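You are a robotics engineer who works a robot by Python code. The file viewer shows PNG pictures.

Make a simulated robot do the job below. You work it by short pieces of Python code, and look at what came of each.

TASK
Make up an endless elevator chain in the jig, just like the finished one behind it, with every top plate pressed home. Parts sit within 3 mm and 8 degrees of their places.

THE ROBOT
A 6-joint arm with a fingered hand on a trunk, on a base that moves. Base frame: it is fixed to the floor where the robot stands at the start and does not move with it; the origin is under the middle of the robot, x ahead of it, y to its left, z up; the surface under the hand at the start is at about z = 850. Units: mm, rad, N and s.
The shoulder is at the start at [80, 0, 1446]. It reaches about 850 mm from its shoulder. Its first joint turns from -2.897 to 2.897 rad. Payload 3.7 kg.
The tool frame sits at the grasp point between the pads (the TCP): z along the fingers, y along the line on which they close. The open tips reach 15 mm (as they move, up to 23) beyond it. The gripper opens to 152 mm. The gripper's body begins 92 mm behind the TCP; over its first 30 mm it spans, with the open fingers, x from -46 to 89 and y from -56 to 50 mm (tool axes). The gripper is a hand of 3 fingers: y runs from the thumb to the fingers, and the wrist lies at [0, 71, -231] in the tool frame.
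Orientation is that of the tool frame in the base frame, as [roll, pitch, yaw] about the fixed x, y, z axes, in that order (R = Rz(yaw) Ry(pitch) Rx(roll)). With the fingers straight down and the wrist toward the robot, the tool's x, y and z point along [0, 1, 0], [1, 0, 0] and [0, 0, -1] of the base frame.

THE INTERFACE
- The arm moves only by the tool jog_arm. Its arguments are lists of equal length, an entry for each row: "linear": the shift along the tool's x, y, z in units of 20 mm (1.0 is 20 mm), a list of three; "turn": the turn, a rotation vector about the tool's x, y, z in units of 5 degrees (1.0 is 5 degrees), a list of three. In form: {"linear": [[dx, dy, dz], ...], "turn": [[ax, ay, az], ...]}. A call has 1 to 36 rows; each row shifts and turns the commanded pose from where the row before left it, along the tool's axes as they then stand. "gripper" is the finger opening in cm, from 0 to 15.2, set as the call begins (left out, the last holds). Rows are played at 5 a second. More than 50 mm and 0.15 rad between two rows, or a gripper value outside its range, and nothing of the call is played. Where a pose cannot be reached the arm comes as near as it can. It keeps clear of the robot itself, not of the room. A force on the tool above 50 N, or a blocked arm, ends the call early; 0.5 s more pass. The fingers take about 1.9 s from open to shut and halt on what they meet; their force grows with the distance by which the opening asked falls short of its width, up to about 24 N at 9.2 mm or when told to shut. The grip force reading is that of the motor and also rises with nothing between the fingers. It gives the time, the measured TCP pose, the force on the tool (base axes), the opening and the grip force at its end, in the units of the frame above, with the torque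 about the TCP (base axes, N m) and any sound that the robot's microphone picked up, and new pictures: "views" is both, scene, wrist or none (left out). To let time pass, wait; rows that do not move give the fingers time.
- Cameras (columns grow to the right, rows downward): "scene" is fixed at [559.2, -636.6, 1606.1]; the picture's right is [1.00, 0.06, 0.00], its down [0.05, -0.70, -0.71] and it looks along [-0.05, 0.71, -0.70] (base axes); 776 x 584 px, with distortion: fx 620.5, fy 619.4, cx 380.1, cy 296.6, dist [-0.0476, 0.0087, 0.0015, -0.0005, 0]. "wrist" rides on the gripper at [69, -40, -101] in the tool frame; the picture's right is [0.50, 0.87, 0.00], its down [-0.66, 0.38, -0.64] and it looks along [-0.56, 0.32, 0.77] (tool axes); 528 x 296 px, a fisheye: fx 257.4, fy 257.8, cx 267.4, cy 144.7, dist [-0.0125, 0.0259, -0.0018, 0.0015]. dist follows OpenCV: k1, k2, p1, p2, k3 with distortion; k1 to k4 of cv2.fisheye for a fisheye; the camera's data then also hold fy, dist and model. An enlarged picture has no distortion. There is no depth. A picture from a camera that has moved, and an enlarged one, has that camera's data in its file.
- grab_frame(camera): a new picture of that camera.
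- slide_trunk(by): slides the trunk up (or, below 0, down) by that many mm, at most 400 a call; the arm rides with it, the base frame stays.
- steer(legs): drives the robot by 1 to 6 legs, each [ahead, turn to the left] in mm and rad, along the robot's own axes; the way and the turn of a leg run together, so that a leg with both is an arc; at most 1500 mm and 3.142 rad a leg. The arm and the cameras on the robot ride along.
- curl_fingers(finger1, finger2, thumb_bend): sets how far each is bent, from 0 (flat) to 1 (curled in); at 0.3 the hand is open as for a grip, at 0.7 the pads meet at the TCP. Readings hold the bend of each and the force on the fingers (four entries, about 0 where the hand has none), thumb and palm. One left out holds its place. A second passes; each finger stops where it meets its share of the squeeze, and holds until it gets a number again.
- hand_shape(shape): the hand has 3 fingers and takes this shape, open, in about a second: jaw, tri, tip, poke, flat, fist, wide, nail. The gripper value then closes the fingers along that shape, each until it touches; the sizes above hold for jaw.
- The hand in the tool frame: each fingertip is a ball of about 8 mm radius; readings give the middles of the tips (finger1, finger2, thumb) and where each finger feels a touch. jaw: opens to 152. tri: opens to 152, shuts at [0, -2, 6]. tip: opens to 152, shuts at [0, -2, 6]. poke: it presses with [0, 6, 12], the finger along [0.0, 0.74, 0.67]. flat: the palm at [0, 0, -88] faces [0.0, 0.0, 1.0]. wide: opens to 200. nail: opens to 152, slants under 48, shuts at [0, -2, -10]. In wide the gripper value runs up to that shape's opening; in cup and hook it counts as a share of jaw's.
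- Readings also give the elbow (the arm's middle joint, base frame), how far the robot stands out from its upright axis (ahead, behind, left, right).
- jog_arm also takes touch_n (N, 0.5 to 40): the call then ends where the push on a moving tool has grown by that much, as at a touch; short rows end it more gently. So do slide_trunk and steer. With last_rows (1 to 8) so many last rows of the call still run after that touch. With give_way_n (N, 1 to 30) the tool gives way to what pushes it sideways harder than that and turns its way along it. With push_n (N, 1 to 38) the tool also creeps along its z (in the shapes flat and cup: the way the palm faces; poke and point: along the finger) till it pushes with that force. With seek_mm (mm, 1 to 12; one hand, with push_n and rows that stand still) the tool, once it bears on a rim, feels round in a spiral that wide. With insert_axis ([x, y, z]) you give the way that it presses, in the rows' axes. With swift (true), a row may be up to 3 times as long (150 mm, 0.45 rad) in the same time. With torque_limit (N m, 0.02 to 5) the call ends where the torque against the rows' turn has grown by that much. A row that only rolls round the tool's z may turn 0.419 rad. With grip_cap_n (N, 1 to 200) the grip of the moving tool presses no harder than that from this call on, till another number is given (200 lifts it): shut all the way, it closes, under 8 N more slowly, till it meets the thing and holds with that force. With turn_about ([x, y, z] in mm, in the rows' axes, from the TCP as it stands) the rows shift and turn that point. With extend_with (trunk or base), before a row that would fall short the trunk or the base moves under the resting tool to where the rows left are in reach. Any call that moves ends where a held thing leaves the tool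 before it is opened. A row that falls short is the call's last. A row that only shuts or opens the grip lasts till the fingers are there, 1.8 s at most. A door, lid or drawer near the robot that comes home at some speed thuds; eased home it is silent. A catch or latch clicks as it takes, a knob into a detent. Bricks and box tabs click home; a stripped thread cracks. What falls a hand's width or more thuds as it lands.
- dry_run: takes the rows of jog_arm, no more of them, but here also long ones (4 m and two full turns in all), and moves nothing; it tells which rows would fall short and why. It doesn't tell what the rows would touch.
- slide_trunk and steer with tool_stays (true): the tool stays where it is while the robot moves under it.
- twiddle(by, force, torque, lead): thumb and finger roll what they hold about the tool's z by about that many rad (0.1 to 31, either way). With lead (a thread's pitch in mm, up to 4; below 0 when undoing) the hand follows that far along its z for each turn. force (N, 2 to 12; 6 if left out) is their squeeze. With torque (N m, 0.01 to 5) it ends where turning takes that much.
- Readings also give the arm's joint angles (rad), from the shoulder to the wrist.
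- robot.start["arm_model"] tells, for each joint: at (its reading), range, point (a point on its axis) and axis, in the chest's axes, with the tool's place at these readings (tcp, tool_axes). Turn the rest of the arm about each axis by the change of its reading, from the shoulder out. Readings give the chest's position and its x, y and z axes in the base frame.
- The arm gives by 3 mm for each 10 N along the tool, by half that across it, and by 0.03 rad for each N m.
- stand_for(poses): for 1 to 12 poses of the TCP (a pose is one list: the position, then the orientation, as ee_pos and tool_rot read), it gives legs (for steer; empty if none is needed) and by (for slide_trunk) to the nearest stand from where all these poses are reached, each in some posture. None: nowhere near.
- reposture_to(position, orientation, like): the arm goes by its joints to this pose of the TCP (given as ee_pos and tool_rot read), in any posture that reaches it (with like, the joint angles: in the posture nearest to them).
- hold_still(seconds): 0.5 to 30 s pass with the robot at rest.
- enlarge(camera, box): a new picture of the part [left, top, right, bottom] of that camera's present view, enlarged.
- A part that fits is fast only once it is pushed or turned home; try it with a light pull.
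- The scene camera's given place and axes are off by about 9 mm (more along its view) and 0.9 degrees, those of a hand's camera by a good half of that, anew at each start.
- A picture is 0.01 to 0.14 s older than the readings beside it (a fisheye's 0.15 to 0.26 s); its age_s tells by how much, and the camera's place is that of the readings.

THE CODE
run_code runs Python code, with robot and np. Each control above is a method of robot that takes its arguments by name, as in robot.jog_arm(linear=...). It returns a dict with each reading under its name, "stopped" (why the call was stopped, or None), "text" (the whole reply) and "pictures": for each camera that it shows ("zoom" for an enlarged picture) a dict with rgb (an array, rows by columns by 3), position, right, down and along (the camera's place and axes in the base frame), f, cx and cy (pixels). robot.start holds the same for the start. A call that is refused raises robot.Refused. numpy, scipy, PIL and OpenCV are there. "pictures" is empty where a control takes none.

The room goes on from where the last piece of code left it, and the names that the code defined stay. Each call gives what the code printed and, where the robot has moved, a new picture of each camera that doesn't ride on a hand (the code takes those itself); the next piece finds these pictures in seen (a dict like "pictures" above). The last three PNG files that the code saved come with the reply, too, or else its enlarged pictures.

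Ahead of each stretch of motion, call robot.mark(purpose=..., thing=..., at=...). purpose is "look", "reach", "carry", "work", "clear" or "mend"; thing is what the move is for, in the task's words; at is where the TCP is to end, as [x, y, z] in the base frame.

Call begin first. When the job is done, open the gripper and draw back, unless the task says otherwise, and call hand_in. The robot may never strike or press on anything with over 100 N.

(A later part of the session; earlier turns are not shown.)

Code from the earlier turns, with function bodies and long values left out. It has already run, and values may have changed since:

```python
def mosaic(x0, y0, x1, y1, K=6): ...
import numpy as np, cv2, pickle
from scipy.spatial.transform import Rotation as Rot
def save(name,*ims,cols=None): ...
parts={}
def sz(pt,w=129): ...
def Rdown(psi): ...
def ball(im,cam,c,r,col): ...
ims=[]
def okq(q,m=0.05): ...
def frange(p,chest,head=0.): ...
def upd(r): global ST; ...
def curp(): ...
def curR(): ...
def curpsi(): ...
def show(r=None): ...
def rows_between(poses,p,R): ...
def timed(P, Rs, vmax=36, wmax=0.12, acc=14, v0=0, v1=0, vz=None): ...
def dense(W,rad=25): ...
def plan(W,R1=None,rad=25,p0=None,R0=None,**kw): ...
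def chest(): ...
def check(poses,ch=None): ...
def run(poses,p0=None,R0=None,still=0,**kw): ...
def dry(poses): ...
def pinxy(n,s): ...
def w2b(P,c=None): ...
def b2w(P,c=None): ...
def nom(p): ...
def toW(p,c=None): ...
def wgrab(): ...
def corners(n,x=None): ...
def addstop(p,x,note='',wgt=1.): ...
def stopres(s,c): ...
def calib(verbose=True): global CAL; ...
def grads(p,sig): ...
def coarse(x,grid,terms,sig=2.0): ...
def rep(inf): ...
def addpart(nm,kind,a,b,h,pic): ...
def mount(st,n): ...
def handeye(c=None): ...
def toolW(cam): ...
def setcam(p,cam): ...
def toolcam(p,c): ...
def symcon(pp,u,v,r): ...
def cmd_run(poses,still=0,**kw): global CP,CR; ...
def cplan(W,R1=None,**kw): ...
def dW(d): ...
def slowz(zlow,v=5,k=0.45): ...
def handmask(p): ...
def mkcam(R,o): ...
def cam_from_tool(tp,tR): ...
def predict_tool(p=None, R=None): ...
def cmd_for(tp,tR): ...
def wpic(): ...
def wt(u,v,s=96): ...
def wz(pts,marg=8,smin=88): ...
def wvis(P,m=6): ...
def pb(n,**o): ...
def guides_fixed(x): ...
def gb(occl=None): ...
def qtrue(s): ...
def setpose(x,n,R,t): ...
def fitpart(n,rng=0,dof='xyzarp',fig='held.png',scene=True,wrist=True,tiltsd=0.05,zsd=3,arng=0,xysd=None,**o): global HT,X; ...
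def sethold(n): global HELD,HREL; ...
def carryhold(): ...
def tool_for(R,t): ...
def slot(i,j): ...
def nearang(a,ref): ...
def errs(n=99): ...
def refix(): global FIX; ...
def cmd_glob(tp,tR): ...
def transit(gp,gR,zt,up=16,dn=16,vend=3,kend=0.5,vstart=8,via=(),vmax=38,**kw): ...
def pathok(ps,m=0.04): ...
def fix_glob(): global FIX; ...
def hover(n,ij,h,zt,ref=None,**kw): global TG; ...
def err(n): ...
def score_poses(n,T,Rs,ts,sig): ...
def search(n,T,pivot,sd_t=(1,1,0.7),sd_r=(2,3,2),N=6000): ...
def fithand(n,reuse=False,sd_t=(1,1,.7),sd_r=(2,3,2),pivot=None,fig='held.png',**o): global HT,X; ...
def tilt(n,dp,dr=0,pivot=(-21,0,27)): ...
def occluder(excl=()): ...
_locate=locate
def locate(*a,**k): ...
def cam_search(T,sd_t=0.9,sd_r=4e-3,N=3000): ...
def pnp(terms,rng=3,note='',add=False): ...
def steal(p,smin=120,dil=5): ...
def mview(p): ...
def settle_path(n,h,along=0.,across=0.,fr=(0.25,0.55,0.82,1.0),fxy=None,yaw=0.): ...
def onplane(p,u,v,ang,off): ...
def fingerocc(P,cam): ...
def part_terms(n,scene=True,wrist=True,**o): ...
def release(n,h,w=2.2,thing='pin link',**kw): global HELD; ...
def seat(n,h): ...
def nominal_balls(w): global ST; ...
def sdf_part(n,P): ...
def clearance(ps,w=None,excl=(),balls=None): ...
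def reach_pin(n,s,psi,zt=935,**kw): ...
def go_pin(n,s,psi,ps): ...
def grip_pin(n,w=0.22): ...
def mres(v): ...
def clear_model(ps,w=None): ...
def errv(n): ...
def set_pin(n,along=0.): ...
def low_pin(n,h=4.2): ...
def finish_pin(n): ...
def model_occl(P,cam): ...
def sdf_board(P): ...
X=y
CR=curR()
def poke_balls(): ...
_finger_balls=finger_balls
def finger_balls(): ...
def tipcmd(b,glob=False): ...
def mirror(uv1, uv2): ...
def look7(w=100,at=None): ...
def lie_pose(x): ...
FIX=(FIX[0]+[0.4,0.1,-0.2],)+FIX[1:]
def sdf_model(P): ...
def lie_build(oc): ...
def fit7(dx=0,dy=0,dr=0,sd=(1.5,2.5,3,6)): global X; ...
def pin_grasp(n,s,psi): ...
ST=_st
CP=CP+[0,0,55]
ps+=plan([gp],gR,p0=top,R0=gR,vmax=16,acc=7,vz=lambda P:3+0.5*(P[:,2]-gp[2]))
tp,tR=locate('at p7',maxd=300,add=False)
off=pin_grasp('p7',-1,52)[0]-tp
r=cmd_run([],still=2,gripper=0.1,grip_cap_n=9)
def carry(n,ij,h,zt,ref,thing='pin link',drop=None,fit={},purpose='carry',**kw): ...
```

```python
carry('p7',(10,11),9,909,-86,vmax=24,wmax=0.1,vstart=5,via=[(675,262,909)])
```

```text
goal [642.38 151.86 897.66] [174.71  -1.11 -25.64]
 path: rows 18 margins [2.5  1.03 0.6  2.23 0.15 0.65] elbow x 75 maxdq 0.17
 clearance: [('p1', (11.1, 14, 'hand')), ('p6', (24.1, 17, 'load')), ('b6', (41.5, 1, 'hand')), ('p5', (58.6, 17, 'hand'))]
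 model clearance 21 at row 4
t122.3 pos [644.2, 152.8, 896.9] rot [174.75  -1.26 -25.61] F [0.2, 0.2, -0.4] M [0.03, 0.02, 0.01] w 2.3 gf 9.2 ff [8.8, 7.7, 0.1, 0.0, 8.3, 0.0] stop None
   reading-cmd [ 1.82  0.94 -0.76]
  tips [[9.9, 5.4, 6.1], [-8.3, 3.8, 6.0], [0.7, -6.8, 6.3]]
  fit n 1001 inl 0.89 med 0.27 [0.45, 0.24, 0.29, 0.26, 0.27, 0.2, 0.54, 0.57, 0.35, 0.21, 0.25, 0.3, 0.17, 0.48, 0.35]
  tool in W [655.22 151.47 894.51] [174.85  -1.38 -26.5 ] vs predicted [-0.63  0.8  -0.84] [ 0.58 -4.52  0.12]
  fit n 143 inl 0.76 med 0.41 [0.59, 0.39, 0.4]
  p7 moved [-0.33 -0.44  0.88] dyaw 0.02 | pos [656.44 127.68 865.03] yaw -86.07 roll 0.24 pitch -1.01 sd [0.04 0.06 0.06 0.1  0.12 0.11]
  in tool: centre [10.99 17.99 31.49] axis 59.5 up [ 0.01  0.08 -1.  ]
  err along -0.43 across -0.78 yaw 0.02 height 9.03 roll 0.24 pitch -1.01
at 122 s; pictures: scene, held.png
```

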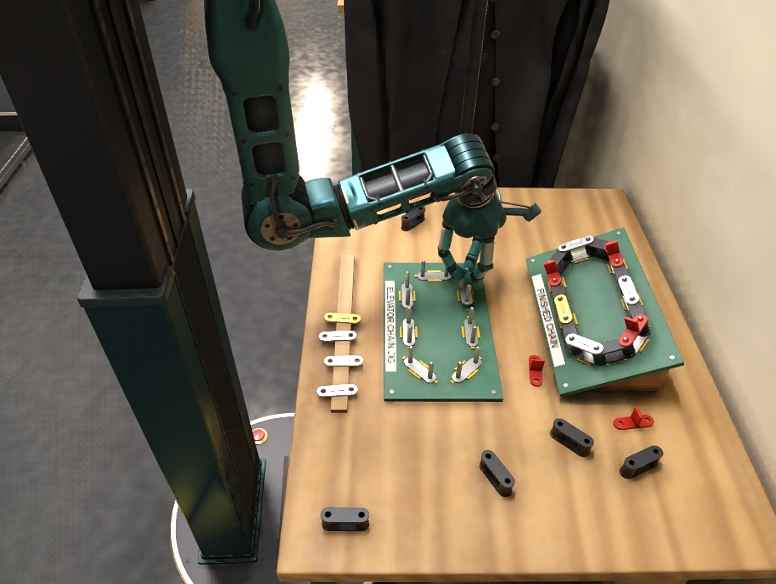

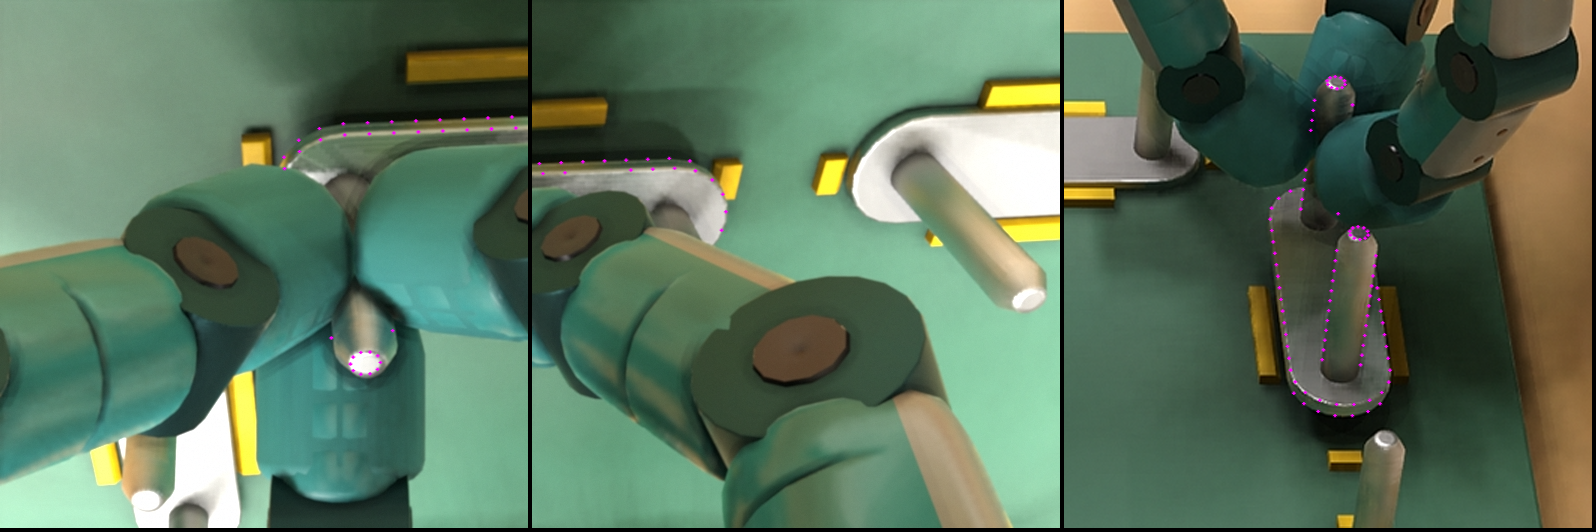

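```python
import inspect
set_pin('p7')
```

```text
t124.0 pos [645.7, 150.7, 888.4] rot [175.38  -0.34 -25.78] F [-0.1, 0.1, 0.2] M [0.01, 0.02, -0.01] w 3.0 gf 9.1 ff [8.4, 7.2, 0.0, 0.0, 7.0, 0.1] stop None
   reading-cmd [ 2.34 -0.3  -0.83]
  fit n 1134 inl 0.90 med 0.24 [0.2, 0.27, 0.18, 0.26, 0.2, 0.17, 0.62, 0.5, 0.39, 0.43, 0.33, 0.1, 0.23, None, 0.31, 0.13, 0.27]
  tool in W [656.78 150.38 886.39] [175.29  -0.49 -26.48] vs predicted [ 0.58 -0.2   0.4 ] [-3.45  5.14  0.93]
  fit n 140 inl 0.77 med 0.45 [0.47, 0.45, 0.42]
  p7 moved [ 0.09  0.28 -0.3 ] dyaw -0.31 | pos [657.79 127.28 856.27] yaw -86.35 roll -0.02 pitch 0.32 sd [0.05 0.11 0.07 0.11 0.13 0.17]
  in tool: centre [10.95 17.67 31.77] axis 59.8 up [ 0.01  0.09 -1.  ]
  err along 0.06 across 0.53 yaw -0.25 height 0.27 roll -0.02 pitch 0.32
t125.2 pos [645.7, 150.6, 888.6] rot [175.27  -0.34 -25.78] F [-0.1, 0.2, 0.0] M [0.02, -0.01, -0.01] w 21.4 gf 0.1 ff [0.1, 0.0, 0.0, 0.0, 0.1, 0.0] stop None
   reading-cmd [ 2.34 -0.4  -0.63]
  fit n 1007 inl 0.86 med 0.30 [0.32, 0.45, 0.17, 0.27, 0.29, 0.32, 0.08, 0.36, 0.6, 0.39, 0.42, 0.26, 0.3, 0.37, 0.51]
  tool in W [656.63 150.38 886.67] [175.3   -0.55 -26.49] vs predicted [-0.15  0.    0.28] [-0.45 -1.01 -0.08]
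  fit n 162 inl 0.86 med 0.40 [0.33, 0.47, 0.4]
  p7 moved [ 0.35 -0.33 -0.09] dyaw 0.12 | pos [657.6  126.97 855.91] yaw -85.98 roll -0.10 pitch -0.23 sd [0.04 0.05 0.06 0.08 0.12 0.11]
  err along 0.35 across 0.32 yaw 0.12 height -0.09 roll -0.10 pitch -0.23
at 125 s; pictures: scene, held.png
```

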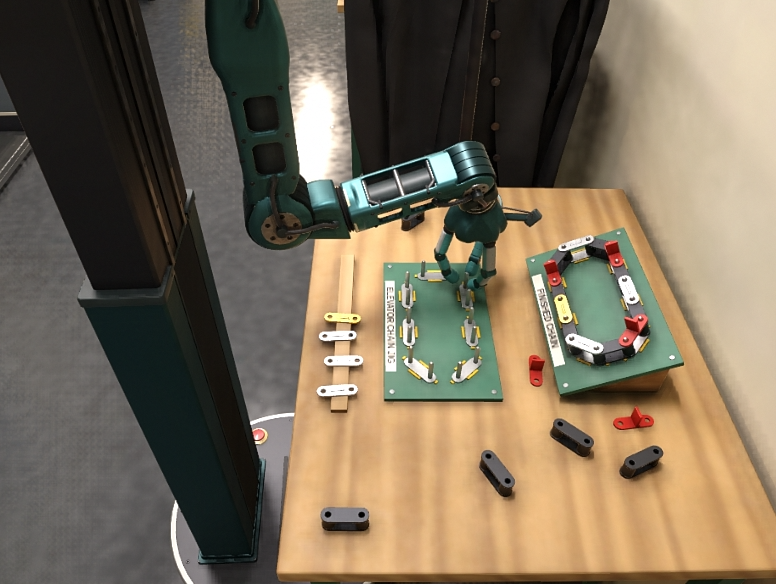

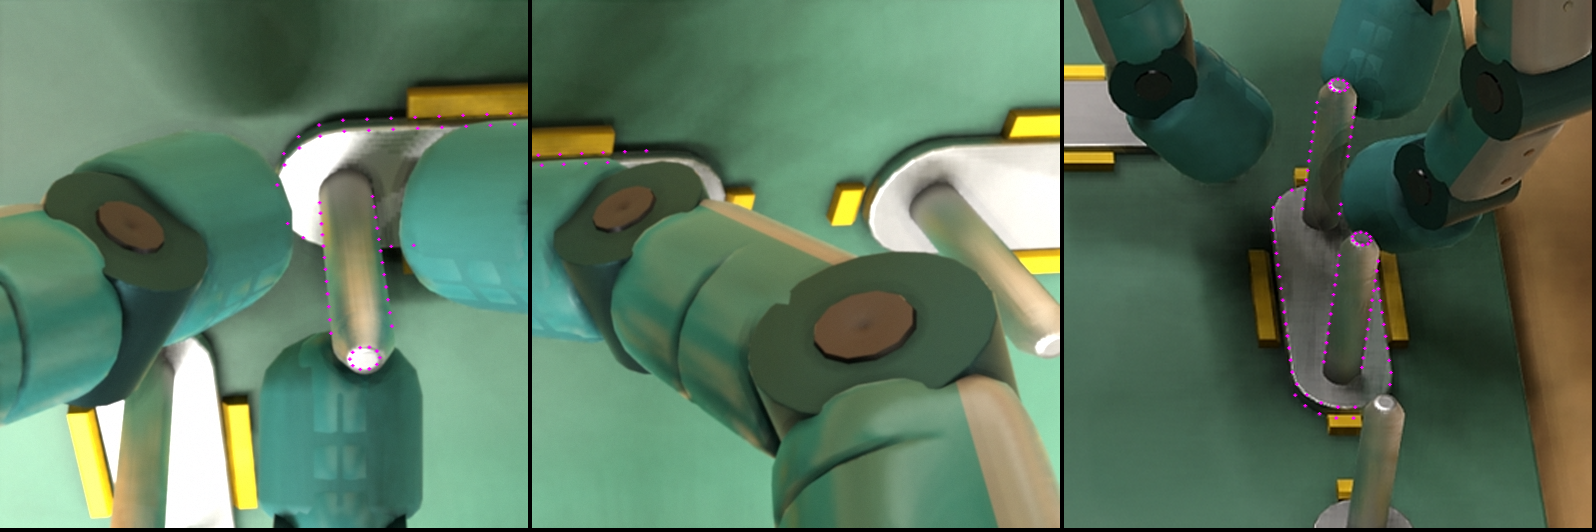

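```python
seat('p7',0)
import types
fs=[(k,v) for k,v in list(globals().items()) if isinstance(v,types.FunctionType)]
print([k for k,v in fs])
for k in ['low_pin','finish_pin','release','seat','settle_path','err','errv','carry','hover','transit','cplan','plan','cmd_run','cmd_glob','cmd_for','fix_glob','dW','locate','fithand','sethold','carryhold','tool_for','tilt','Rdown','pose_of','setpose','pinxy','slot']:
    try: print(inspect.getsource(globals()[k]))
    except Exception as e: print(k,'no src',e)
```

```text
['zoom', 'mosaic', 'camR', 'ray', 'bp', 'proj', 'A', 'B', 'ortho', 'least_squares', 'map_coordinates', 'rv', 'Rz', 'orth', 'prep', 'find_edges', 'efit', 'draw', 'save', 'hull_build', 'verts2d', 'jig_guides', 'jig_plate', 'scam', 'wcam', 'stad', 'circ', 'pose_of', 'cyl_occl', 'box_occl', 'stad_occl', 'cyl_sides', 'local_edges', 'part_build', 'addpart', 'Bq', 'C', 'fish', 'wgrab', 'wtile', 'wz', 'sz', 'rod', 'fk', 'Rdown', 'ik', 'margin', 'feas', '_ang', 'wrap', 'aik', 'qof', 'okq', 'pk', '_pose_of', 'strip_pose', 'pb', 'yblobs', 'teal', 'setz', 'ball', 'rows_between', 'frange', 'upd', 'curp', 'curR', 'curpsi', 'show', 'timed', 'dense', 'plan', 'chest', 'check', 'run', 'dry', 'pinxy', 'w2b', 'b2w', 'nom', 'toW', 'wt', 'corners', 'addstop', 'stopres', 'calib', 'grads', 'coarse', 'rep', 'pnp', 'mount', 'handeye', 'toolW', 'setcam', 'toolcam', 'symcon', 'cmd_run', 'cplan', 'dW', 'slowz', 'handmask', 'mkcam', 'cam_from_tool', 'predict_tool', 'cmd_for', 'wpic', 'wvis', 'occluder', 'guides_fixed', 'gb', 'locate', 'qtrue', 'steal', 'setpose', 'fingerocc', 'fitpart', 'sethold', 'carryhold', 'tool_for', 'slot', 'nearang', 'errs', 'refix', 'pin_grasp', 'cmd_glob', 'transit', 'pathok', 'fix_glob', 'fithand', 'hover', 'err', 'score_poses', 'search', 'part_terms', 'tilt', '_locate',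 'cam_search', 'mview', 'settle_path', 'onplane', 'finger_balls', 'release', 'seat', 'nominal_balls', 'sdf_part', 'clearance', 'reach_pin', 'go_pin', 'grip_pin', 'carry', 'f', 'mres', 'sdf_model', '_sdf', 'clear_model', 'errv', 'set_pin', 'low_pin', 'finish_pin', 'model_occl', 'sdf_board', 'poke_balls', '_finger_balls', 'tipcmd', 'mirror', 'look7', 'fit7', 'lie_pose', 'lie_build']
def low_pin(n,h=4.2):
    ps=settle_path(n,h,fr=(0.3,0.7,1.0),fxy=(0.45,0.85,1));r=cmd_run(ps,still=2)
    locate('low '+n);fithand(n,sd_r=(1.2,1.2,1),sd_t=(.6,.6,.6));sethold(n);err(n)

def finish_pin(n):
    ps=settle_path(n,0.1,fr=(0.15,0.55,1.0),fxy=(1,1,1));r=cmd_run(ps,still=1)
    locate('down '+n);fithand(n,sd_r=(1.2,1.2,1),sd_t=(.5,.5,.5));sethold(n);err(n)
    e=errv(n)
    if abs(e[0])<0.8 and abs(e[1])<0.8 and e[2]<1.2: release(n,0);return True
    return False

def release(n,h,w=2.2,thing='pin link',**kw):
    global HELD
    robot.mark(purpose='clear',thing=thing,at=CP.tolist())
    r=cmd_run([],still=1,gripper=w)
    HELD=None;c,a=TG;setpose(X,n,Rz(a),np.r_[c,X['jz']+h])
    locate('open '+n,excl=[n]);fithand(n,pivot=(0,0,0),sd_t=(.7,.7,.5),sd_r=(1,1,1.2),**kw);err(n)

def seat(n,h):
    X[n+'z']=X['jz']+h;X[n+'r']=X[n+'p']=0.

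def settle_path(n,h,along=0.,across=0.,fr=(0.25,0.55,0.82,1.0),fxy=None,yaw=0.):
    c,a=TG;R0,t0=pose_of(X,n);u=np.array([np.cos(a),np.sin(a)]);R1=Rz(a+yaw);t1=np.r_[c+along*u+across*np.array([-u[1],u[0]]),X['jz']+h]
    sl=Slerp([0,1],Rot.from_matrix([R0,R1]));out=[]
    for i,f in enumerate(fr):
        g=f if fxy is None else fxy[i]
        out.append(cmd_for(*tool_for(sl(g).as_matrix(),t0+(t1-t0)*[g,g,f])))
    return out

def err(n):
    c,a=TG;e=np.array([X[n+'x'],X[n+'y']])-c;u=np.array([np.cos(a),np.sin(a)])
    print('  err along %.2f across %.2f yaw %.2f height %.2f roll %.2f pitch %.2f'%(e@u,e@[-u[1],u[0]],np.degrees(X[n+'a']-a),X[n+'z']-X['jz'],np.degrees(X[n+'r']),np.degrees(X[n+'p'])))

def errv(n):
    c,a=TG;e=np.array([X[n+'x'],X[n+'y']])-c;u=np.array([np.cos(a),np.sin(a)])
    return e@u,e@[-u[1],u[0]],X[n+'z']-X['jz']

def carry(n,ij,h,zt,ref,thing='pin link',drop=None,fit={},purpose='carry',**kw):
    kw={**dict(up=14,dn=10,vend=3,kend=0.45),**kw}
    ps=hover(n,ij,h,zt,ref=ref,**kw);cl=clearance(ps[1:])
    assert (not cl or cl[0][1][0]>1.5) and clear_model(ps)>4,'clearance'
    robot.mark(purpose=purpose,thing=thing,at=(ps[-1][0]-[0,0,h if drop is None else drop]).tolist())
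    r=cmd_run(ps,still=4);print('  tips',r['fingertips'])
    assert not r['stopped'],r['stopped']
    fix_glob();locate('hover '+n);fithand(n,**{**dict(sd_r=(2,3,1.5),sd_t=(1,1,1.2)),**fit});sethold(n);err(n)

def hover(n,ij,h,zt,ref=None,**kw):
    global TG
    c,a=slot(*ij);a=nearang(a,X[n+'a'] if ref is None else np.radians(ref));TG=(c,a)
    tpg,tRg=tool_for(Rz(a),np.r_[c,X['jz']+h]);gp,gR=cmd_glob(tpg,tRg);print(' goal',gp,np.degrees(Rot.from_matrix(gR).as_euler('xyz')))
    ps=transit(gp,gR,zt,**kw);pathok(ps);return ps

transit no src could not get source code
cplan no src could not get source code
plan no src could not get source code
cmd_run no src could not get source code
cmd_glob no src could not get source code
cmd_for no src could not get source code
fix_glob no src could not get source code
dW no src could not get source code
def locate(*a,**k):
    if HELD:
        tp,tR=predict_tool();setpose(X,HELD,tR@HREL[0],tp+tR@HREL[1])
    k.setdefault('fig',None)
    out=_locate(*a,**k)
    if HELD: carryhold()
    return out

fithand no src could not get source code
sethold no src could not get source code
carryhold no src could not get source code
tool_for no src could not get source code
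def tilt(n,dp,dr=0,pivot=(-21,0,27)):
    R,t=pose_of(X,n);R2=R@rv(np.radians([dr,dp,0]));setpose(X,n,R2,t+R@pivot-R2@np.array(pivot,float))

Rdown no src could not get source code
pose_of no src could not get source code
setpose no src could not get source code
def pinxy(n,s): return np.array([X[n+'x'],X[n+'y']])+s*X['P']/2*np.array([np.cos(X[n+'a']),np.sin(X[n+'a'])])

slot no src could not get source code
at 125 s; pictures: none, as the robot has not moved
```

```python
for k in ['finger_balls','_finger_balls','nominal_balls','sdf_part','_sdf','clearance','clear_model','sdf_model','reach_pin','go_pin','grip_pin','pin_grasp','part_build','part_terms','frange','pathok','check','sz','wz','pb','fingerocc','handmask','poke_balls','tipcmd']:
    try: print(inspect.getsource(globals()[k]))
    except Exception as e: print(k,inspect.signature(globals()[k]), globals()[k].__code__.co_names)
print(parts)
print({k:round(float(v),2) for k,v in X.items() if not k[:2] in parts})
print(np.round(nominal_balls(28.),1))
ims=[sz(np.array([X[n+'x'],X[n+'y'],X['tz']+13]),100) for n in ['b2','b3','b4']]
save('a.png',*[i['rgb'] if isinstance(i,dict) else i for i in ims])
```

```text
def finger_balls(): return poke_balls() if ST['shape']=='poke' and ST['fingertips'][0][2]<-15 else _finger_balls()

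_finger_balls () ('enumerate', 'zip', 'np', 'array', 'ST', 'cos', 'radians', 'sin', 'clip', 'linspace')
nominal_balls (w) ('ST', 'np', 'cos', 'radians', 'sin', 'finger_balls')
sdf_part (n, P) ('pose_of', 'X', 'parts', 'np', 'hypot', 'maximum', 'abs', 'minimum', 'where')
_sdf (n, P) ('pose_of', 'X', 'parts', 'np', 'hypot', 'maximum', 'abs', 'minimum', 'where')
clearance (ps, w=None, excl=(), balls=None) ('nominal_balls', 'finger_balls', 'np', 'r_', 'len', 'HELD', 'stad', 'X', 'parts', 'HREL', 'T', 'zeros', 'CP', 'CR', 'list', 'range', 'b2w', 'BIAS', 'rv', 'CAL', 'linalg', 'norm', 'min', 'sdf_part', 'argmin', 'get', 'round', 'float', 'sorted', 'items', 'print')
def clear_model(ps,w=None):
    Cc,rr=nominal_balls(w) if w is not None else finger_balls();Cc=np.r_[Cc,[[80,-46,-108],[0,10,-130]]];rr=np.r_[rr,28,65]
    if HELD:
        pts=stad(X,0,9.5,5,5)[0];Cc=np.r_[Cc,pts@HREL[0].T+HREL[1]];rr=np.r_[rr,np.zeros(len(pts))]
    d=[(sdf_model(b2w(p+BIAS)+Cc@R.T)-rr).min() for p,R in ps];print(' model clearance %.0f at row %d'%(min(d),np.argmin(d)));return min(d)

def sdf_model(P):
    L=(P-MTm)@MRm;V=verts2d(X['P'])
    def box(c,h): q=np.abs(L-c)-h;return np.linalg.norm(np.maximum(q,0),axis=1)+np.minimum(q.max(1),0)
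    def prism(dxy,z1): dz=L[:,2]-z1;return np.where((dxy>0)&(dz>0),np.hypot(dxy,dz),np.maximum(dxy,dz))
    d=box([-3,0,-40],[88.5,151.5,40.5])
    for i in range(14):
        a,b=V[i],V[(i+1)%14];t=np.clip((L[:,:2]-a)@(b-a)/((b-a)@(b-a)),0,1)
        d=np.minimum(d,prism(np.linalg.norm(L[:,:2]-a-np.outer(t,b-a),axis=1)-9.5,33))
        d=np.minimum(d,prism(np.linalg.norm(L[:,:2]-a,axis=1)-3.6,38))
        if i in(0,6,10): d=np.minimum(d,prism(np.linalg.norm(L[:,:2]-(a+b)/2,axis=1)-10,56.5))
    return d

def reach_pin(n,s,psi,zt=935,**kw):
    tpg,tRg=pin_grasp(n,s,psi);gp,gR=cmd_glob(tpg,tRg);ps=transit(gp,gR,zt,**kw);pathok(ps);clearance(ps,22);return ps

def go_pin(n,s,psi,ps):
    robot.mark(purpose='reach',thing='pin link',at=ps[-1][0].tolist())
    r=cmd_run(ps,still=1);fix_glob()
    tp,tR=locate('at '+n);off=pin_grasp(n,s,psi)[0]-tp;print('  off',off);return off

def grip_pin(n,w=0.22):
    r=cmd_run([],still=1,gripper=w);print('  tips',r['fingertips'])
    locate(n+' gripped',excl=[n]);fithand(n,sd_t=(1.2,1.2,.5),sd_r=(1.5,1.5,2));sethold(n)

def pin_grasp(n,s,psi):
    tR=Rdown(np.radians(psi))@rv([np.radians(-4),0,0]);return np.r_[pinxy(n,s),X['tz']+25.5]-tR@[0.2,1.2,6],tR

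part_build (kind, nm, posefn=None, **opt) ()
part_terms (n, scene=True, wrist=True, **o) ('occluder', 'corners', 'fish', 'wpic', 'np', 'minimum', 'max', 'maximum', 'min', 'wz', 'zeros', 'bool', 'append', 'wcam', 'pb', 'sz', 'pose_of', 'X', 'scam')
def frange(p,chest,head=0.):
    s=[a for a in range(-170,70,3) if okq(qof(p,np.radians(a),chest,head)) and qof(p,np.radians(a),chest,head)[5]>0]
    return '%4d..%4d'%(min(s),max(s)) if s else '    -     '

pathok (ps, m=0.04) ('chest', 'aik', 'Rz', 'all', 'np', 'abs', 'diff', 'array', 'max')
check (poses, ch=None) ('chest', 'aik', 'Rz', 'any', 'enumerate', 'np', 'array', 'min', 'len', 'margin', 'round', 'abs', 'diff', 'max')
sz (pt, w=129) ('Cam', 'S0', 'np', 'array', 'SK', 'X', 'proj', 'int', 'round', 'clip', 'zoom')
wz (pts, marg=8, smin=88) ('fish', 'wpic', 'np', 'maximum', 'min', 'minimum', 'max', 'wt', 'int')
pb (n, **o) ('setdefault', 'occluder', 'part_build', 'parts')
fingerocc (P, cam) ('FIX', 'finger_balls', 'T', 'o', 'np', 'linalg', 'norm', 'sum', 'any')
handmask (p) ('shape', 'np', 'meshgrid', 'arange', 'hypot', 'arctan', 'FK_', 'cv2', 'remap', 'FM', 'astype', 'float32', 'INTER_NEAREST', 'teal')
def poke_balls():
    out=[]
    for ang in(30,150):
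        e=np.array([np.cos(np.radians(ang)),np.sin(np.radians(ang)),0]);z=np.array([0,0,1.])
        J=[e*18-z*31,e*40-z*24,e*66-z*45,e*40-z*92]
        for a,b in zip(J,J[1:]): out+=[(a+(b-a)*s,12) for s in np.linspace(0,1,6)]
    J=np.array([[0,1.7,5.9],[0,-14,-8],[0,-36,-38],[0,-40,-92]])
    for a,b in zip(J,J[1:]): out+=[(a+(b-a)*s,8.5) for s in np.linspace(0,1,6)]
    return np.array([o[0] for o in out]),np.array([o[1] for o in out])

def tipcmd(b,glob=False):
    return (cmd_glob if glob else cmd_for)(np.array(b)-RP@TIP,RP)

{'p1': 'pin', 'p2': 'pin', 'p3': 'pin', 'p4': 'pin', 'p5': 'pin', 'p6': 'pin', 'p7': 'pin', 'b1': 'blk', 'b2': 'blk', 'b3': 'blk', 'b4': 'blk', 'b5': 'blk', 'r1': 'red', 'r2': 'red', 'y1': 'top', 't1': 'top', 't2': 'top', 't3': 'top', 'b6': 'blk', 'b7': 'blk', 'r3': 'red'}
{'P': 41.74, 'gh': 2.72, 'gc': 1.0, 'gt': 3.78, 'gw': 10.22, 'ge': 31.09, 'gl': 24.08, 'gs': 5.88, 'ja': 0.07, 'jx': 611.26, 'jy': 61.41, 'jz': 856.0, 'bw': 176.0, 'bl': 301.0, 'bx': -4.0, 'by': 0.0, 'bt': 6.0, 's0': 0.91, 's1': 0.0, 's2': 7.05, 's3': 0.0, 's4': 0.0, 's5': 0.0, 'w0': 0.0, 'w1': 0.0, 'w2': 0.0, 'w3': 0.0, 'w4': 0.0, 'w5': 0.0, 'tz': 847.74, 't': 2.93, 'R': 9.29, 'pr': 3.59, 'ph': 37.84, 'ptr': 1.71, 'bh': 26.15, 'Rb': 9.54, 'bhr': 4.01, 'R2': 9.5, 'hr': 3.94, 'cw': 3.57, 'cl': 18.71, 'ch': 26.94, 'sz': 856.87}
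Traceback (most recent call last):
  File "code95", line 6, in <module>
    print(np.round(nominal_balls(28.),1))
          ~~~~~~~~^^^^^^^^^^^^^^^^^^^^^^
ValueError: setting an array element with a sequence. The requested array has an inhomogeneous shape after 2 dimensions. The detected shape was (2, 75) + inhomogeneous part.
at 125 s; pictures: none, as the robot has not moved
```

```python
Cc,rr=nominal_balls(28.)
print(np.round(np.c_[Cc,rr][50:],1))
import dis
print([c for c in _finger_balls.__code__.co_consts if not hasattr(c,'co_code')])
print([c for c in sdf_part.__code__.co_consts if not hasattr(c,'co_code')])
ims=[sz(np.array([X[n+'x'],X[n+'y'],X['tz']+13]),100) for n in ['b2','b3','b4']]
print(type(ims[0]), ims[0].keys() if isinstance(ims[0],dict) else '')
save('a.png',*[i['rgb'] if isinstance(i,dict) else i for i in ims])
print(ST.keys()); print(ST['fingertips'],ST['shape'])
```

```text
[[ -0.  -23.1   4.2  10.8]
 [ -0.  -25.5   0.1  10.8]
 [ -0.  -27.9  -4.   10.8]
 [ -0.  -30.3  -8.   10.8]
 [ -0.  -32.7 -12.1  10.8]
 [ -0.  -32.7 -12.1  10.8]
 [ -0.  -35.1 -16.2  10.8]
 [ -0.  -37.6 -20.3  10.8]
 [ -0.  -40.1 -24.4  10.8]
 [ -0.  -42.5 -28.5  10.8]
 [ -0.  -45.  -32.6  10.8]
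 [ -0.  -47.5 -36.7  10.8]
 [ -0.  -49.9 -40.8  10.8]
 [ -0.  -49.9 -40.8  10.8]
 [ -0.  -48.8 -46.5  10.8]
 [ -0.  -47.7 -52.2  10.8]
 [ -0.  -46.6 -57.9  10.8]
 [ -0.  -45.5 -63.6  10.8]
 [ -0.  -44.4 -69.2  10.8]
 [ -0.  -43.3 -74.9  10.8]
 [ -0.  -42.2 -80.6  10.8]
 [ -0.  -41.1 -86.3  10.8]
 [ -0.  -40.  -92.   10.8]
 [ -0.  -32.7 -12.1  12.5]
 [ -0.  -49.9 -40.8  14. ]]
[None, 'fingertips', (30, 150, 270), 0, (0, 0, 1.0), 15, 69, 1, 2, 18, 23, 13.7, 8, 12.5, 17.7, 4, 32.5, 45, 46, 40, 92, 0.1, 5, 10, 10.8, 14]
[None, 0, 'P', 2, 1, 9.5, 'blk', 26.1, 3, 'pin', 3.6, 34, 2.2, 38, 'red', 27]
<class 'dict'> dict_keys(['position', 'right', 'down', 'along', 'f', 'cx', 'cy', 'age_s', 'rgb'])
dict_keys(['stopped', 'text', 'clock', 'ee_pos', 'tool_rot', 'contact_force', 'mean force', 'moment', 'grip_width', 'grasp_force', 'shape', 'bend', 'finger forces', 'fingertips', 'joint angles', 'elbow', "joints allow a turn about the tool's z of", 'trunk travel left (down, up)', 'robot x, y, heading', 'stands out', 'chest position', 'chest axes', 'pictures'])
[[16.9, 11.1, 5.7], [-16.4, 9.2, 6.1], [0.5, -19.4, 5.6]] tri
at 125 s; pictures: none, as the robot has not moved
```

```python
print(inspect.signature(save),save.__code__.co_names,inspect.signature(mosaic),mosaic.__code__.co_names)
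from PIL import Image
Image.fromarray(np.hstack([i['rgb'] for i in ims])).save('blocks.png')
import os;print(os.getcwd(),ims[0]['rgb'].shape)
```

```text
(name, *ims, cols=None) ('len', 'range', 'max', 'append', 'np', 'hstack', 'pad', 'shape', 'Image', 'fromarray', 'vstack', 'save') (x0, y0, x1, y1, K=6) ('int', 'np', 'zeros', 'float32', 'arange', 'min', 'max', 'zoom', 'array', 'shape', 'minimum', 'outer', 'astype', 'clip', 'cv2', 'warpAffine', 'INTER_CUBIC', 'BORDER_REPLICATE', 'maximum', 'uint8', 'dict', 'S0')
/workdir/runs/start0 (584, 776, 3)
at 125 s; pictures: none, as the robot has not moved
```

View /workdir/runs/start0/blocks.png

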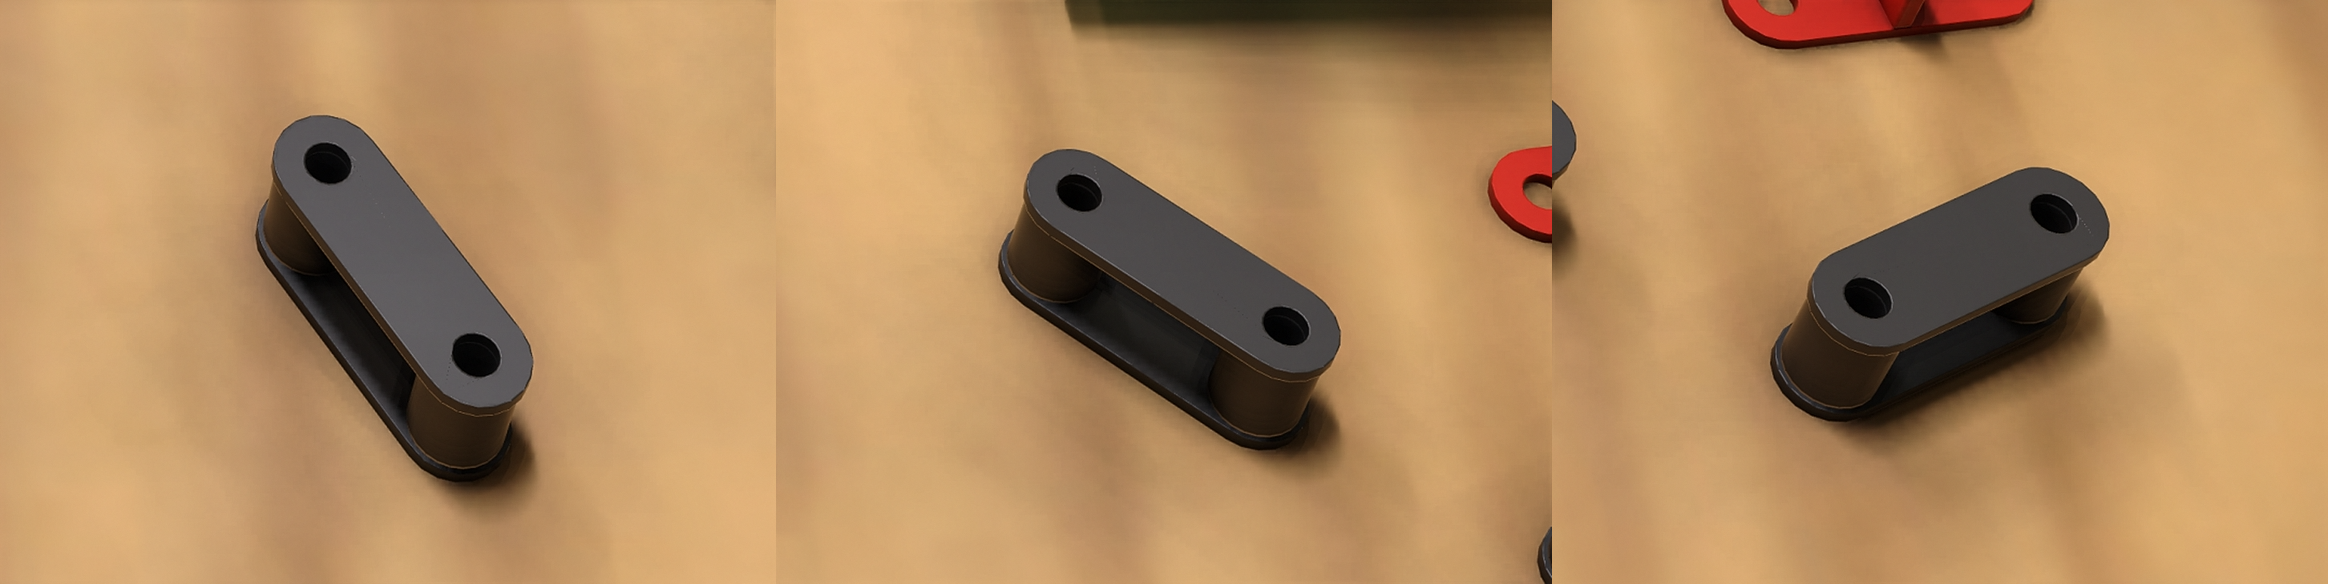

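```python
print(ST['chest position'],ST['robot x, y, heading'],ST['trunk travel left (down, up)'],CP,np.degrees(curpsi()))
ch=np.array(ST['chest position']);hd=ST['robot x, y, heading'][2]
def backch(d): return ch-d*np.array([np.cos(hd),np.sin(hd),0])
def table(items,chs):
    for nm,p in items:
        print('%-8s'%nm,np.round(p),' | '.join(frange(p,c,hd) for c in chs))
chs=[ch,ch-[0,0,30],ch-[0,0,60],backch(100),backch(100)-[0,0,50],backch(185),backch(185)-[0,0,40],backch(185)-[0,0,80]]
it=[]
for n in ['b1','b2','b3','b4','b5','b6','b7','r1','r2','r3','y1','t1','t2','t3']:
    it.append((n+' %d'%np.degrees(X[n+'a']),w2b(np.array([X[n+'x'],X[n+'y'],X['tz']+(30 if n[0]=='b' else 20)]))))
for ij in [(1,2),(3,4),(5,6),(7,8),(9,10),(11,12),(13,0)]:
    c,a=slot(*ij)
    it.append(('%d,%d'%ij,w2b(np.r_[c,X['jz']+32])));it.append((' hi',w2b(np.r_[c,X['jz']+76])))
table(it,chs)
```

```text
[293.4, 20.1, 1441.6] [291.0, 18.0, 0.135] [-805.0, 35.0] [643.36 151.   889.23] -25.783100780887047
b1 3     [ 491. -285.  879.] -149.. -56 | -149.. -65 | -149.. -74 | -134.. -35 | -134.. -50 | -125..  -8 | -125.. -29 | -122.. -41
b2 -56   [ 681. -205.  879.] -119.. -14 | -116.. -26 | -116.. -35 | -110..   1 | -107..   1 | -104.. -53 | -104.. -35 | -104.. -17
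b3 -37   [ 788. -141.  879.] -104..  25 | -104..  10 | -101..  -5 |  -98.. -50 |  -98.. -26 |     -      |     -      |  -95.. -89
b4 27    [ 877. -173.  879.] -104.. -62 | -104.. -44 | -101.. -32 |     -      |     -      |     -      |     -      |     -     
b5 96    [404. 356. 880.]    4..  67 |    4..  67 |    4..  67 |  -11..  67 |  -11..  67 |  -23..  67 |  -20..  67 |  -20..  58
b6 -46   [660. 344. 880.]  -32..  67 |  -32..  67 |  -32..  58 |  -41..  34 |  -41..  58 |     -      |  -47.. -14 |  -44..   4
b7 49    [547. 331. 880.]  -20..  67 |  -20..  67 |  -20..  58 |  -32..  67 |  -32..  61 |  -38..  55 |  -38..  67 |  -38..  64
r1 87    [751. -17. 869.]  -89..  19 |  -86..   7 |  -86..  -2 |  -86..   7 |  -83..  37 |  -86.. -71 |  -83.. -41 |  -83.. -23
r2 11    [ 885. -101.  869.]  -95.. -47 |  -95.. -29 |  -95.. -17 |     -      |     -      |     -      |     -      |     -     
r3 16    [486. 398. 870.]   -8..  67 |   -8..  67 |   -8..  67 |  -20..  67 |  -20..  67 |  -29..  52 |  -29..  67 |  -26..  67
y1 -1    [444.  58. 870.]     -      |     -      |     -      |   13..  19 |     -      |  -71..  22 |  -71..  10 |  -68..  -2
t1 7     [441.  18. 870.]  -98.. -26 |  -98.. -38 |  -98.. -50 |   -2..   4 |     -      |  -65..  13 |  -68..   1 |  -77.. -11
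t2 5     [457. -32. 870.] -110.. -38 | -110.. -50 | -110.. -59 |  -50.. -11 |  -50.. -23 |  -89..   1 |  -89..  -8 |  -89.. -20
t3 8     [455. -88. 870.] -140.. -53 | -140.. -62 | -140.. -71 |  -95.. -23 |  -95.. -38 | -101..  -8 | -101.. -20 |  -98.. -32
1,2      [549.  78. 890.]    7..  13 |    4..   7 |     -      |  -68..  19 |  -68..   4 |  -68..  28 |  -68..  13 |  -68..   4
 hi      [549.  78. 933.]     -      |   -5..  -5 |  -14.. -14 |  -68..   7 |  -65..  -8 |  -68..  13 |  -68..   1 |  -65..  -8
3,4      [556.  -4. 890.]  -38.. -11 |  -41.. -20 |  -44.. -29 |  -86..   1 |  -83.. -14 |  -83..  13 |  -80..   1 |  -80.. -11
 hi      [556.  -4. 933.]  -41.. -23 |  -47.. -32 |  -53.. -41 |  -83.. -11 |  -83.. -26 |  -80..   1 |  -80.. -11 |  -80.. -23
5,6      [610. -49. 890.] -101.. -17 | -101.. -23 |  -98.. -32 |  -92..   1 |  -92.. -14 |  -89..  25 |  -86..   7 |  -86..  -8
 hi      [610. -50. 933.]  -98.. -29 |  -98.. -35 |  -98.. -44 |  -92.. -11 |  -89.. -26 |  -86..   4 |  -86..  -8 |  -86.. -20
7,8      [656.   4. 890.]  -86..   1 |  -86..  -8 |  -86.. -17 |  -83..  16 |  -80..   1 |  -80..  34 |  -80..  31 |  -80..  10
 hi      [656.   4. 933.]  -86.. -11 |  -86.. -20 |  -83.. -29 |  -80..   1 |  -80.. -11 |  -80..  28 |  -80..  10 |  -77..  -2
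9,10     [649.  87. 890.]  -71..  16 |  -68..   7 |  -68..   1 |  -71..  28 |  -68..  13 |  -71..  43 |  -71..  40 |  -68..  22
 hi      [649.  87. 933.]  -68..   4 |  -68..  -2 |  -68.. -11 |  -68..  13 |  -68..   1 |  -71..  37 |  -68..  19 |  -68..   7
11,12    [628. 162. 890.]  -53..  34 |  -53..  25 |  -53..  16 |  -59..  40 |  -56..  25 |  -62..  55 |  -59..  49 |  -59..  31
 hi      [628. 162. 933.]  -53..  22 |  -53..  13 |  -50..   4 |  -56..  25 |  -56..  13 |  -59..  46 |  -59..  28 |  -59..  16
13,0     [558. 156. 890.]   -2..  34 |   -5..  28 |  -11..  19 |  -56..  34 |  -53..  19 |  -59..  43 |  -56..  31 |  -56..  19
 hi      [558. 156. 933.]   -8..  22 |  -17..  16 |  -35..   7 |  -53..  22 |  -53..   7 |  -56..  28 |  -56..  16 |  -56..   7
at 125 s; pictures: none, as the robot has not moved
```

```python
V=np.array([slot(i,(i+1)%14)[0]-X['P']/2*np.array([np.cos(slot(i,(i+1)%14)[1]),np.sin(slot(i,(i+1)%14)[1])]) for i in range(14)])
PK={0:'p5',1:'p3',2:'p4',3:'p2',4:'p6',5:'p7',6:'p1'}
def pinpos(i):
    n=PK[i//2];c=[pinxy(n,s) for s in(-1,1)];return min(c,key=lambda q:np.linalg.norm(q-V[i]))
for i in range(14): print(i,np.round(V[i],1),np.round(pinpos(i)-V[i],2))
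for i in range(1,14,2): print((i,(i+1)%14),round(np.linalg.norm(pinpos(i)-pinpos((i+1)%14))-X['P'],2))
def aslot(i,j):
    a,b=pinpos(i),pinpos(j);return (a+b)/2,np.arctan2(*(b-a)[::-1])
def blk_grasp(n,psi0,dz=-2.6,off=5.5):
    # psi in W nearest to psi0 with one finger square to the block
    a=X[n+'a'];k=np.round((np.radians(psi0)-a)/(np.pi/3));psi=a+k*np.pi/3
    dirs=[psi-np.pi/6,psi-5*np.pi/6,psi+np.pi/2];i=int(np.argmin([abs(np.cos(d-a)) for d in dirs]))
    e=np.array([np.cos(dirs[i]),np.sin(dirs[i])]);tR=Rdown(psi)
    tip=np.r_[np.array([X[n+'x'],X[n+'y']])-off*e,X['tz']+26.1+dz]
    return tip-tR@[0.3,0.3,5.8],tR,['finger1','finger2','thumb'][i]
tp,tR,sf=blk_grasp('b6',14);print(tp,sf)
gp,gR=cmd_glob(tp,tR);print(gp,np.degrees(Rot.from_matrix(gR).as_euler('xyz')))
ps=transit(gp,gR,925);pathok(ps);print(np.round([p for p,R in ps],1));clearance(ps,22);clearance(ps[4:],46);clear_model(ps,46)
import dis
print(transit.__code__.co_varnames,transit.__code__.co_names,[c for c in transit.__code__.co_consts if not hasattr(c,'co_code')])
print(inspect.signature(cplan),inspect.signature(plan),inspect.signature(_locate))
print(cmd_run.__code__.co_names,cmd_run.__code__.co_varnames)
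```

```text
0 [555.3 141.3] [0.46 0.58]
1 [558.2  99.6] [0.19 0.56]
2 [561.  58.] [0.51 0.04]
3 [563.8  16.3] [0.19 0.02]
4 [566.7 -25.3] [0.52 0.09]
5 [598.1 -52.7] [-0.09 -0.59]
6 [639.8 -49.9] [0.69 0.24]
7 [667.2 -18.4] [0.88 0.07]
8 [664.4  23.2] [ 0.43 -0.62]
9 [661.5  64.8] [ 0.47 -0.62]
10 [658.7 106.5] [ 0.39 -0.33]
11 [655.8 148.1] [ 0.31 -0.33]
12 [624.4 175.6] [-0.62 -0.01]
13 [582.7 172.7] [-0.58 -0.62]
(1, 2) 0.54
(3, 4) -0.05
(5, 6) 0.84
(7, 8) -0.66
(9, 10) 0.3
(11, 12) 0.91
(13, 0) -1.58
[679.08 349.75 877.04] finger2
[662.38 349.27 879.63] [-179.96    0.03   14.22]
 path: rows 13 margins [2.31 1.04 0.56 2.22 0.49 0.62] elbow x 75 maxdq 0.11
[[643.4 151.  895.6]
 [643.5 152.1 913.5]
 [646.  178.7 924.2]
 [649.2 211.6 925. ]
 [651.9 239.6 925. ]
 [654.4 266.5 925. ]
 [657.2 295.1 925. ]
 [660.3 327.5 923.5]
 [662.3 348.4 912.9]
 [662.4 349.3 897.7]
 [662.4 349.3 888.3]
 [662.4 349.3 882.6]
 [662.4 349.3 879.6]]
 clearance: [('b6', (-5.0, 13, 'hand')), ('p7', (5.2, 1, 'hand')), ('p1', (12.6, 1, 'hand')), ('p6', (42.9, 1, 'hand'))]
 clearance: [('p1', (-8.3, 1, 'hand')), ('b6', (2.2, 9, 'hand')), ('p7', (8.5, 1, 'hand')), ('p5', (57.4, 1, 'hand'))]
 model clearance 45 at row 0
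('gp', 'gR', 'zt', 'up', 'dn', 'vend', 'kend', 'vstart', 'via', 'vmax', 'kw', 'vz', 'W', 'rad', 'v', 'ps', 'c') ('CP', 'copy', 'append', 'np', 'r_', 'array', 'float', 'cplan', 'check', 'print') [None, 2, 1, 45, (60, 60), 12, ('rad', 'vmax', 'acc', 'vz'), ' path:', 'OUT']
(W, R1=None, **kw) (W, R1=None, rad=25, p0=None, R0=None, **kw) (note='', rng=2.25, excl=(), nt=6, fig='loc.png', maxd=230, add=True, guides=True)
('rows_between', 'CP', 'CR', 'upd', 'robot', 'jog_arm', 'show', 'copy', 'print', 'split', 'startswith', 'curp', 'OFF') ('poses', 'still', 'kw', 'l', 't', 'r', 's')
at 125 s; pictures: none, as the robot has not moved
```

```python
def reach_blk(n,psi,zt,w=50,above=14,go=True,**kw):
    global GPSI
    GPSI=psi
    tp,tR,sf=blk_grasp(n,psi);gp,gR=cmd_glob(tp+[0,0,above],tR);print(' single',sf,'goal',gp)
    ps=transit(gp,gR,zt,**{**dict(up=16,dn=8,vend=4),**kw});pathok(ps);cl=clearance(ps,w);cm=clear_model(ps,w)
    if not go: return ps
    assert cl[0][1][0]>1.5 and cm>4
    robot.mark(purpose='reach',thing='block link',at=(gp-[0,0,above]).tolist())
    r=cmd_run(ps,still=3,gripper=w/10);assert not r['stopped']
    fix_glob();look_blk(n)
def look_blk(n,rng=4):
    locate('over '+n,rng=rng);fithand(n,pivot=(0,0,0),sd_t=(1.5,1.5,.3),sd_r=(.2,.2,1.5))
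    tp,tR,sf=blk_grasp(n,GPSI);print('  to go',tp-FIX[0],np.degrees(Rot.from_matrix(tR@FIX[1].T).as_rotvec()))
print(type(FIX),len(FIX),[np.shape(f) for f in FIX] if not isinstance(FIX,dict) else FIX.keys())
ps=reach_blk('b6',14,925,go=False)
```

```text
<class 'tuple'> 4 [(3,), (3, 3), (3,), (3, 3)]
 single finger2 goal [662.39 349.26 893.49]
 path: rows 12 margins [2.31 1.04 0.56 2.23 0.49 0.62] elbow x 75 maxdq 0.11
 clearance: [('p7', (7.8, 1, 'hand')), ('b6', (8.5, 12, 'hand')), ('p1', (12.3, 3, 'hand')), ('p6', (37.8, 1, 'hand'))]
 model clearance 45 at row 0
at 125 s; pictures: none, as the robot has not moved
```

```python
reach_blk('b6',14,925)
```

```text
single finger2 goal [662.39 349.26 893.49]
 path: rows 12 margins [2.31 1.04 0.56 2.23 0.49 0.62] elbow x 75 maxdq 0.11
 clearance: [('p7', (7.8, 1, 'hand')), ('b6', (8.5, 12, 'hand')), ('p1', (12.3, 3, 'hand')), ('p6', (37.8, 1, 'hand'))]
 model clearance 45 at row 0
t128.2 pos [664.6, 348.3, 892.4] rot [179.97   0.11  14.21] F [-0.8, 0.0, -0.1] M [0.0, -0.01, -0.01] w 49.5 gf 0.2 ff [0.1, 0.0, 0.0, 0.0, 0.0, 0.0] stop None
   reading-cmd [ 2.21 -0.96 -1.09]
  fit n 195 inl 0.99 med 0.20 [0.25, 0.19, 0.18]
  tool in W [679.11 350.9  890.71] [179.82   0.07  13.45] vs predicted [ 0.03  1.16 -0.34] [-3.41  0.37  1.77]
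  fit n 142 inl 0.97 med 0.21 [0.2, 0.25, 0.16]
  b6 moved [ 0.05  0.01 -0.04] dyaw 0.12 | pos [675.49 345.75 847.71] yaw -46.53 roll 0.16 pitch 0.01 sd [0.03 0.03 0.02 0.04 0.07 0.05]
  to go [  0.01  -1.14 -13.66] [ 0.2  -0.02  0.02]
at 128 s; pictures: scene, held.png
```

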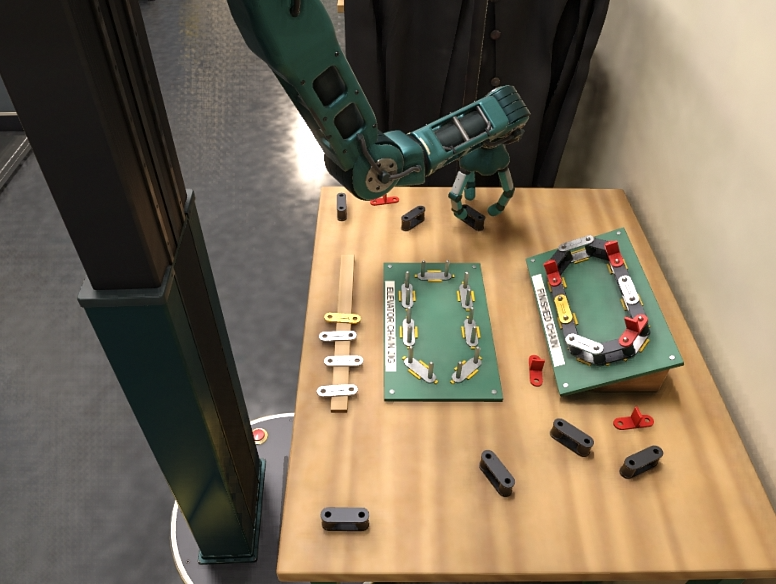

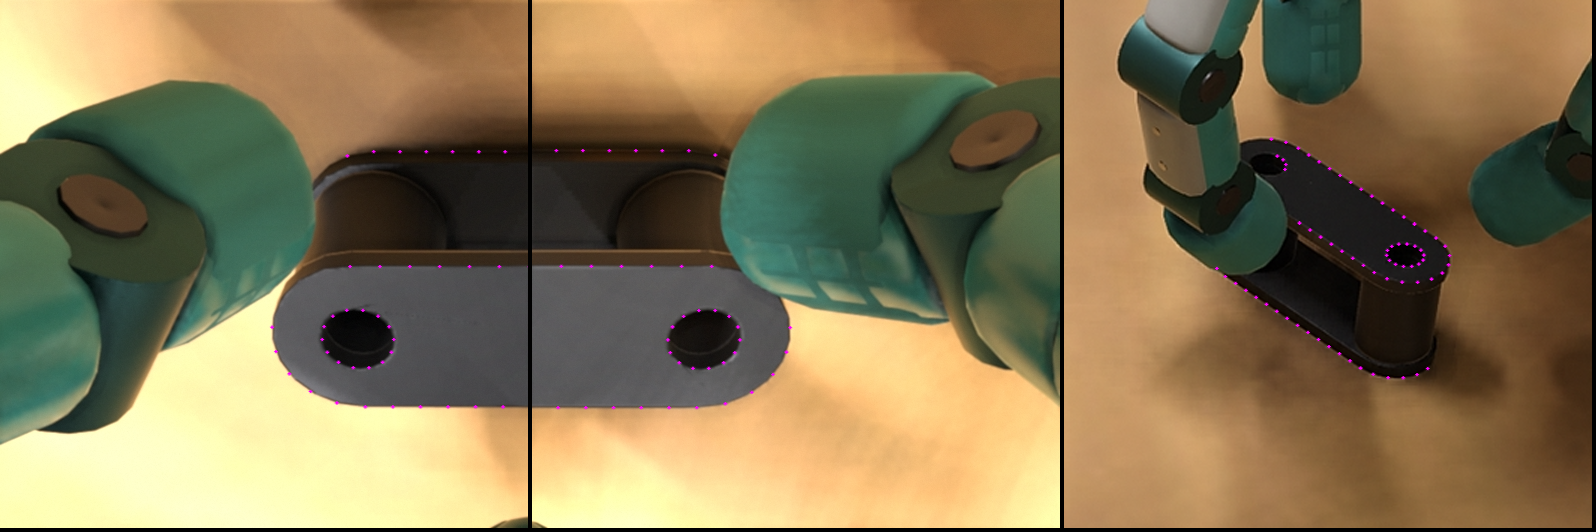

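```python
def down_blk(n,**o):
    tp,tR,sf=blk_grasp(n,GPSI,**o);p0=FIX[0]
    ps=[cmd_for(p0+(tp-p0)*[g,g,f],tR) for f,g in((0.35,0.8),(0.78,1),(1,1))]
    r=cmd_run(ps,still=1);assert not r['stopped']
def grip_blk(n,cap=12):
    r=cmd_run([],still=1,gripper=0.5,grip_cap_n=cap);print('  tips',r['fingertips'])
    locate(n+' gripped',excl=[n]);fithand(n,pivot=(0,0,23),sd_t=(1.5,1.5,.6),sd_r=(2,1.5,2));sethold(n)
down_blk('b6')
locate('at b6');print(blk_grasp('b6',GPSI)[0]-FIX[0])
r=cmd_run([],still=1,gripper=0.5,grip_cap_n=12);print(r['fingertips']);print(r['text'])
carryfix=FIX
wgrab()
fithand('b6',pivot=(0,0,23),sd_t=(1.5,1.5,.6),sd_r=(2,1.5,2))
```

```text
t129.3 pos [665.3, 348.0, 880.0] rot [-179.45    0.06   14.09] F [0.0, -0.3, -0.2] M [0.02, 0.01, 0.01] w 49.5 gf 0.1 ff [0.0, 0.0, 0.1, 0.0, 0.1, 0.1] stop None
   reading-cmd [ 2.89 -0.14  0.03]
  fit n 326 inl 0.93 med 0.24 [0.28, 0.27, 0.24, 0.16, 0.31, None]
  tool in W [679.91 349.56 877.28] [-179.75    0.08   13.42] vs predicted [ 0.79 -0.2   0.23] [ 3.95  2.41 -0.96]
[-0.79  0.2  -0.23]
t130.6 pos [665.4, 348.1, 878.9] rot [-179.56    0.06   14.09] F [-0.1, -0.9, -0.7] M [-0.06, -0.04, -0.01] w 19.2 gf 5.4 ff [0.0, 0.0, 0.0, 0.1, 0.0, 0.0] stop None
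   reading-cmd [ 2.99 -0.04 -1.07]
[[7.2, 4.3, 1.1], [-6.2, 4.1, 0.9], [0.1, -8.8, 2.6]]
clock: 130.6
ee_pos: [665.4, 348.1, 878.9]
tool_rot: [-3.134, 0.001, 0.246]
contact_force: [-0.1, -0.9, -0.7]
mean force: [0.21, 0.08, 0.13]
moment: [-0.06, -0.04, -0.01]
grip_width: 19.2
grasp_force: 5.4
shape: tri
bend: [0.72, 0.72, 0.66]
finger forces: [0.0, 0.0, 0.0, 0.1, 0.0, 0.0]
fingertips: [[7.2, 4.3, 1.1], [-6.2, 4.1, 0.9], [0.1, -8.8, 2.6]]
joint angles: [-0.539, 0.297, 0.0, 1.347, 0.649, -1.358, 1.95]
elbow: [474.2, 111.8, 1124.4]
joints allow a turn about the tool's z of: [0.873, -5.061]
trunk travel left (down, up): [-805.0, 35.0]
robot x, y, heading: [291.0, 18.0, 0.135]
stands out: [503.0, 268.0, 343.0, 304.0]
chest position: [293.4, 20.2, 1441.6]
chest axes: [[0.991, 0.1341, 0.0], [-0.1341, 0.991, -0.0001], [0.0, 0.0001, 1.0]]
  fit n 20 inl 0.70 med 0.39 [0.32, 0.93, 0.46]
  b6 moved [-0.39 -0.73  0.82] dyaw -2.78 | pos [675.1  345.02 848.53] yaw -49.31 roll -2.01 pitch -3.32 sd [0.22 0.21 0.11 0.37 0.64 0.31]
at 131 s; pictures: scene, held.png
```

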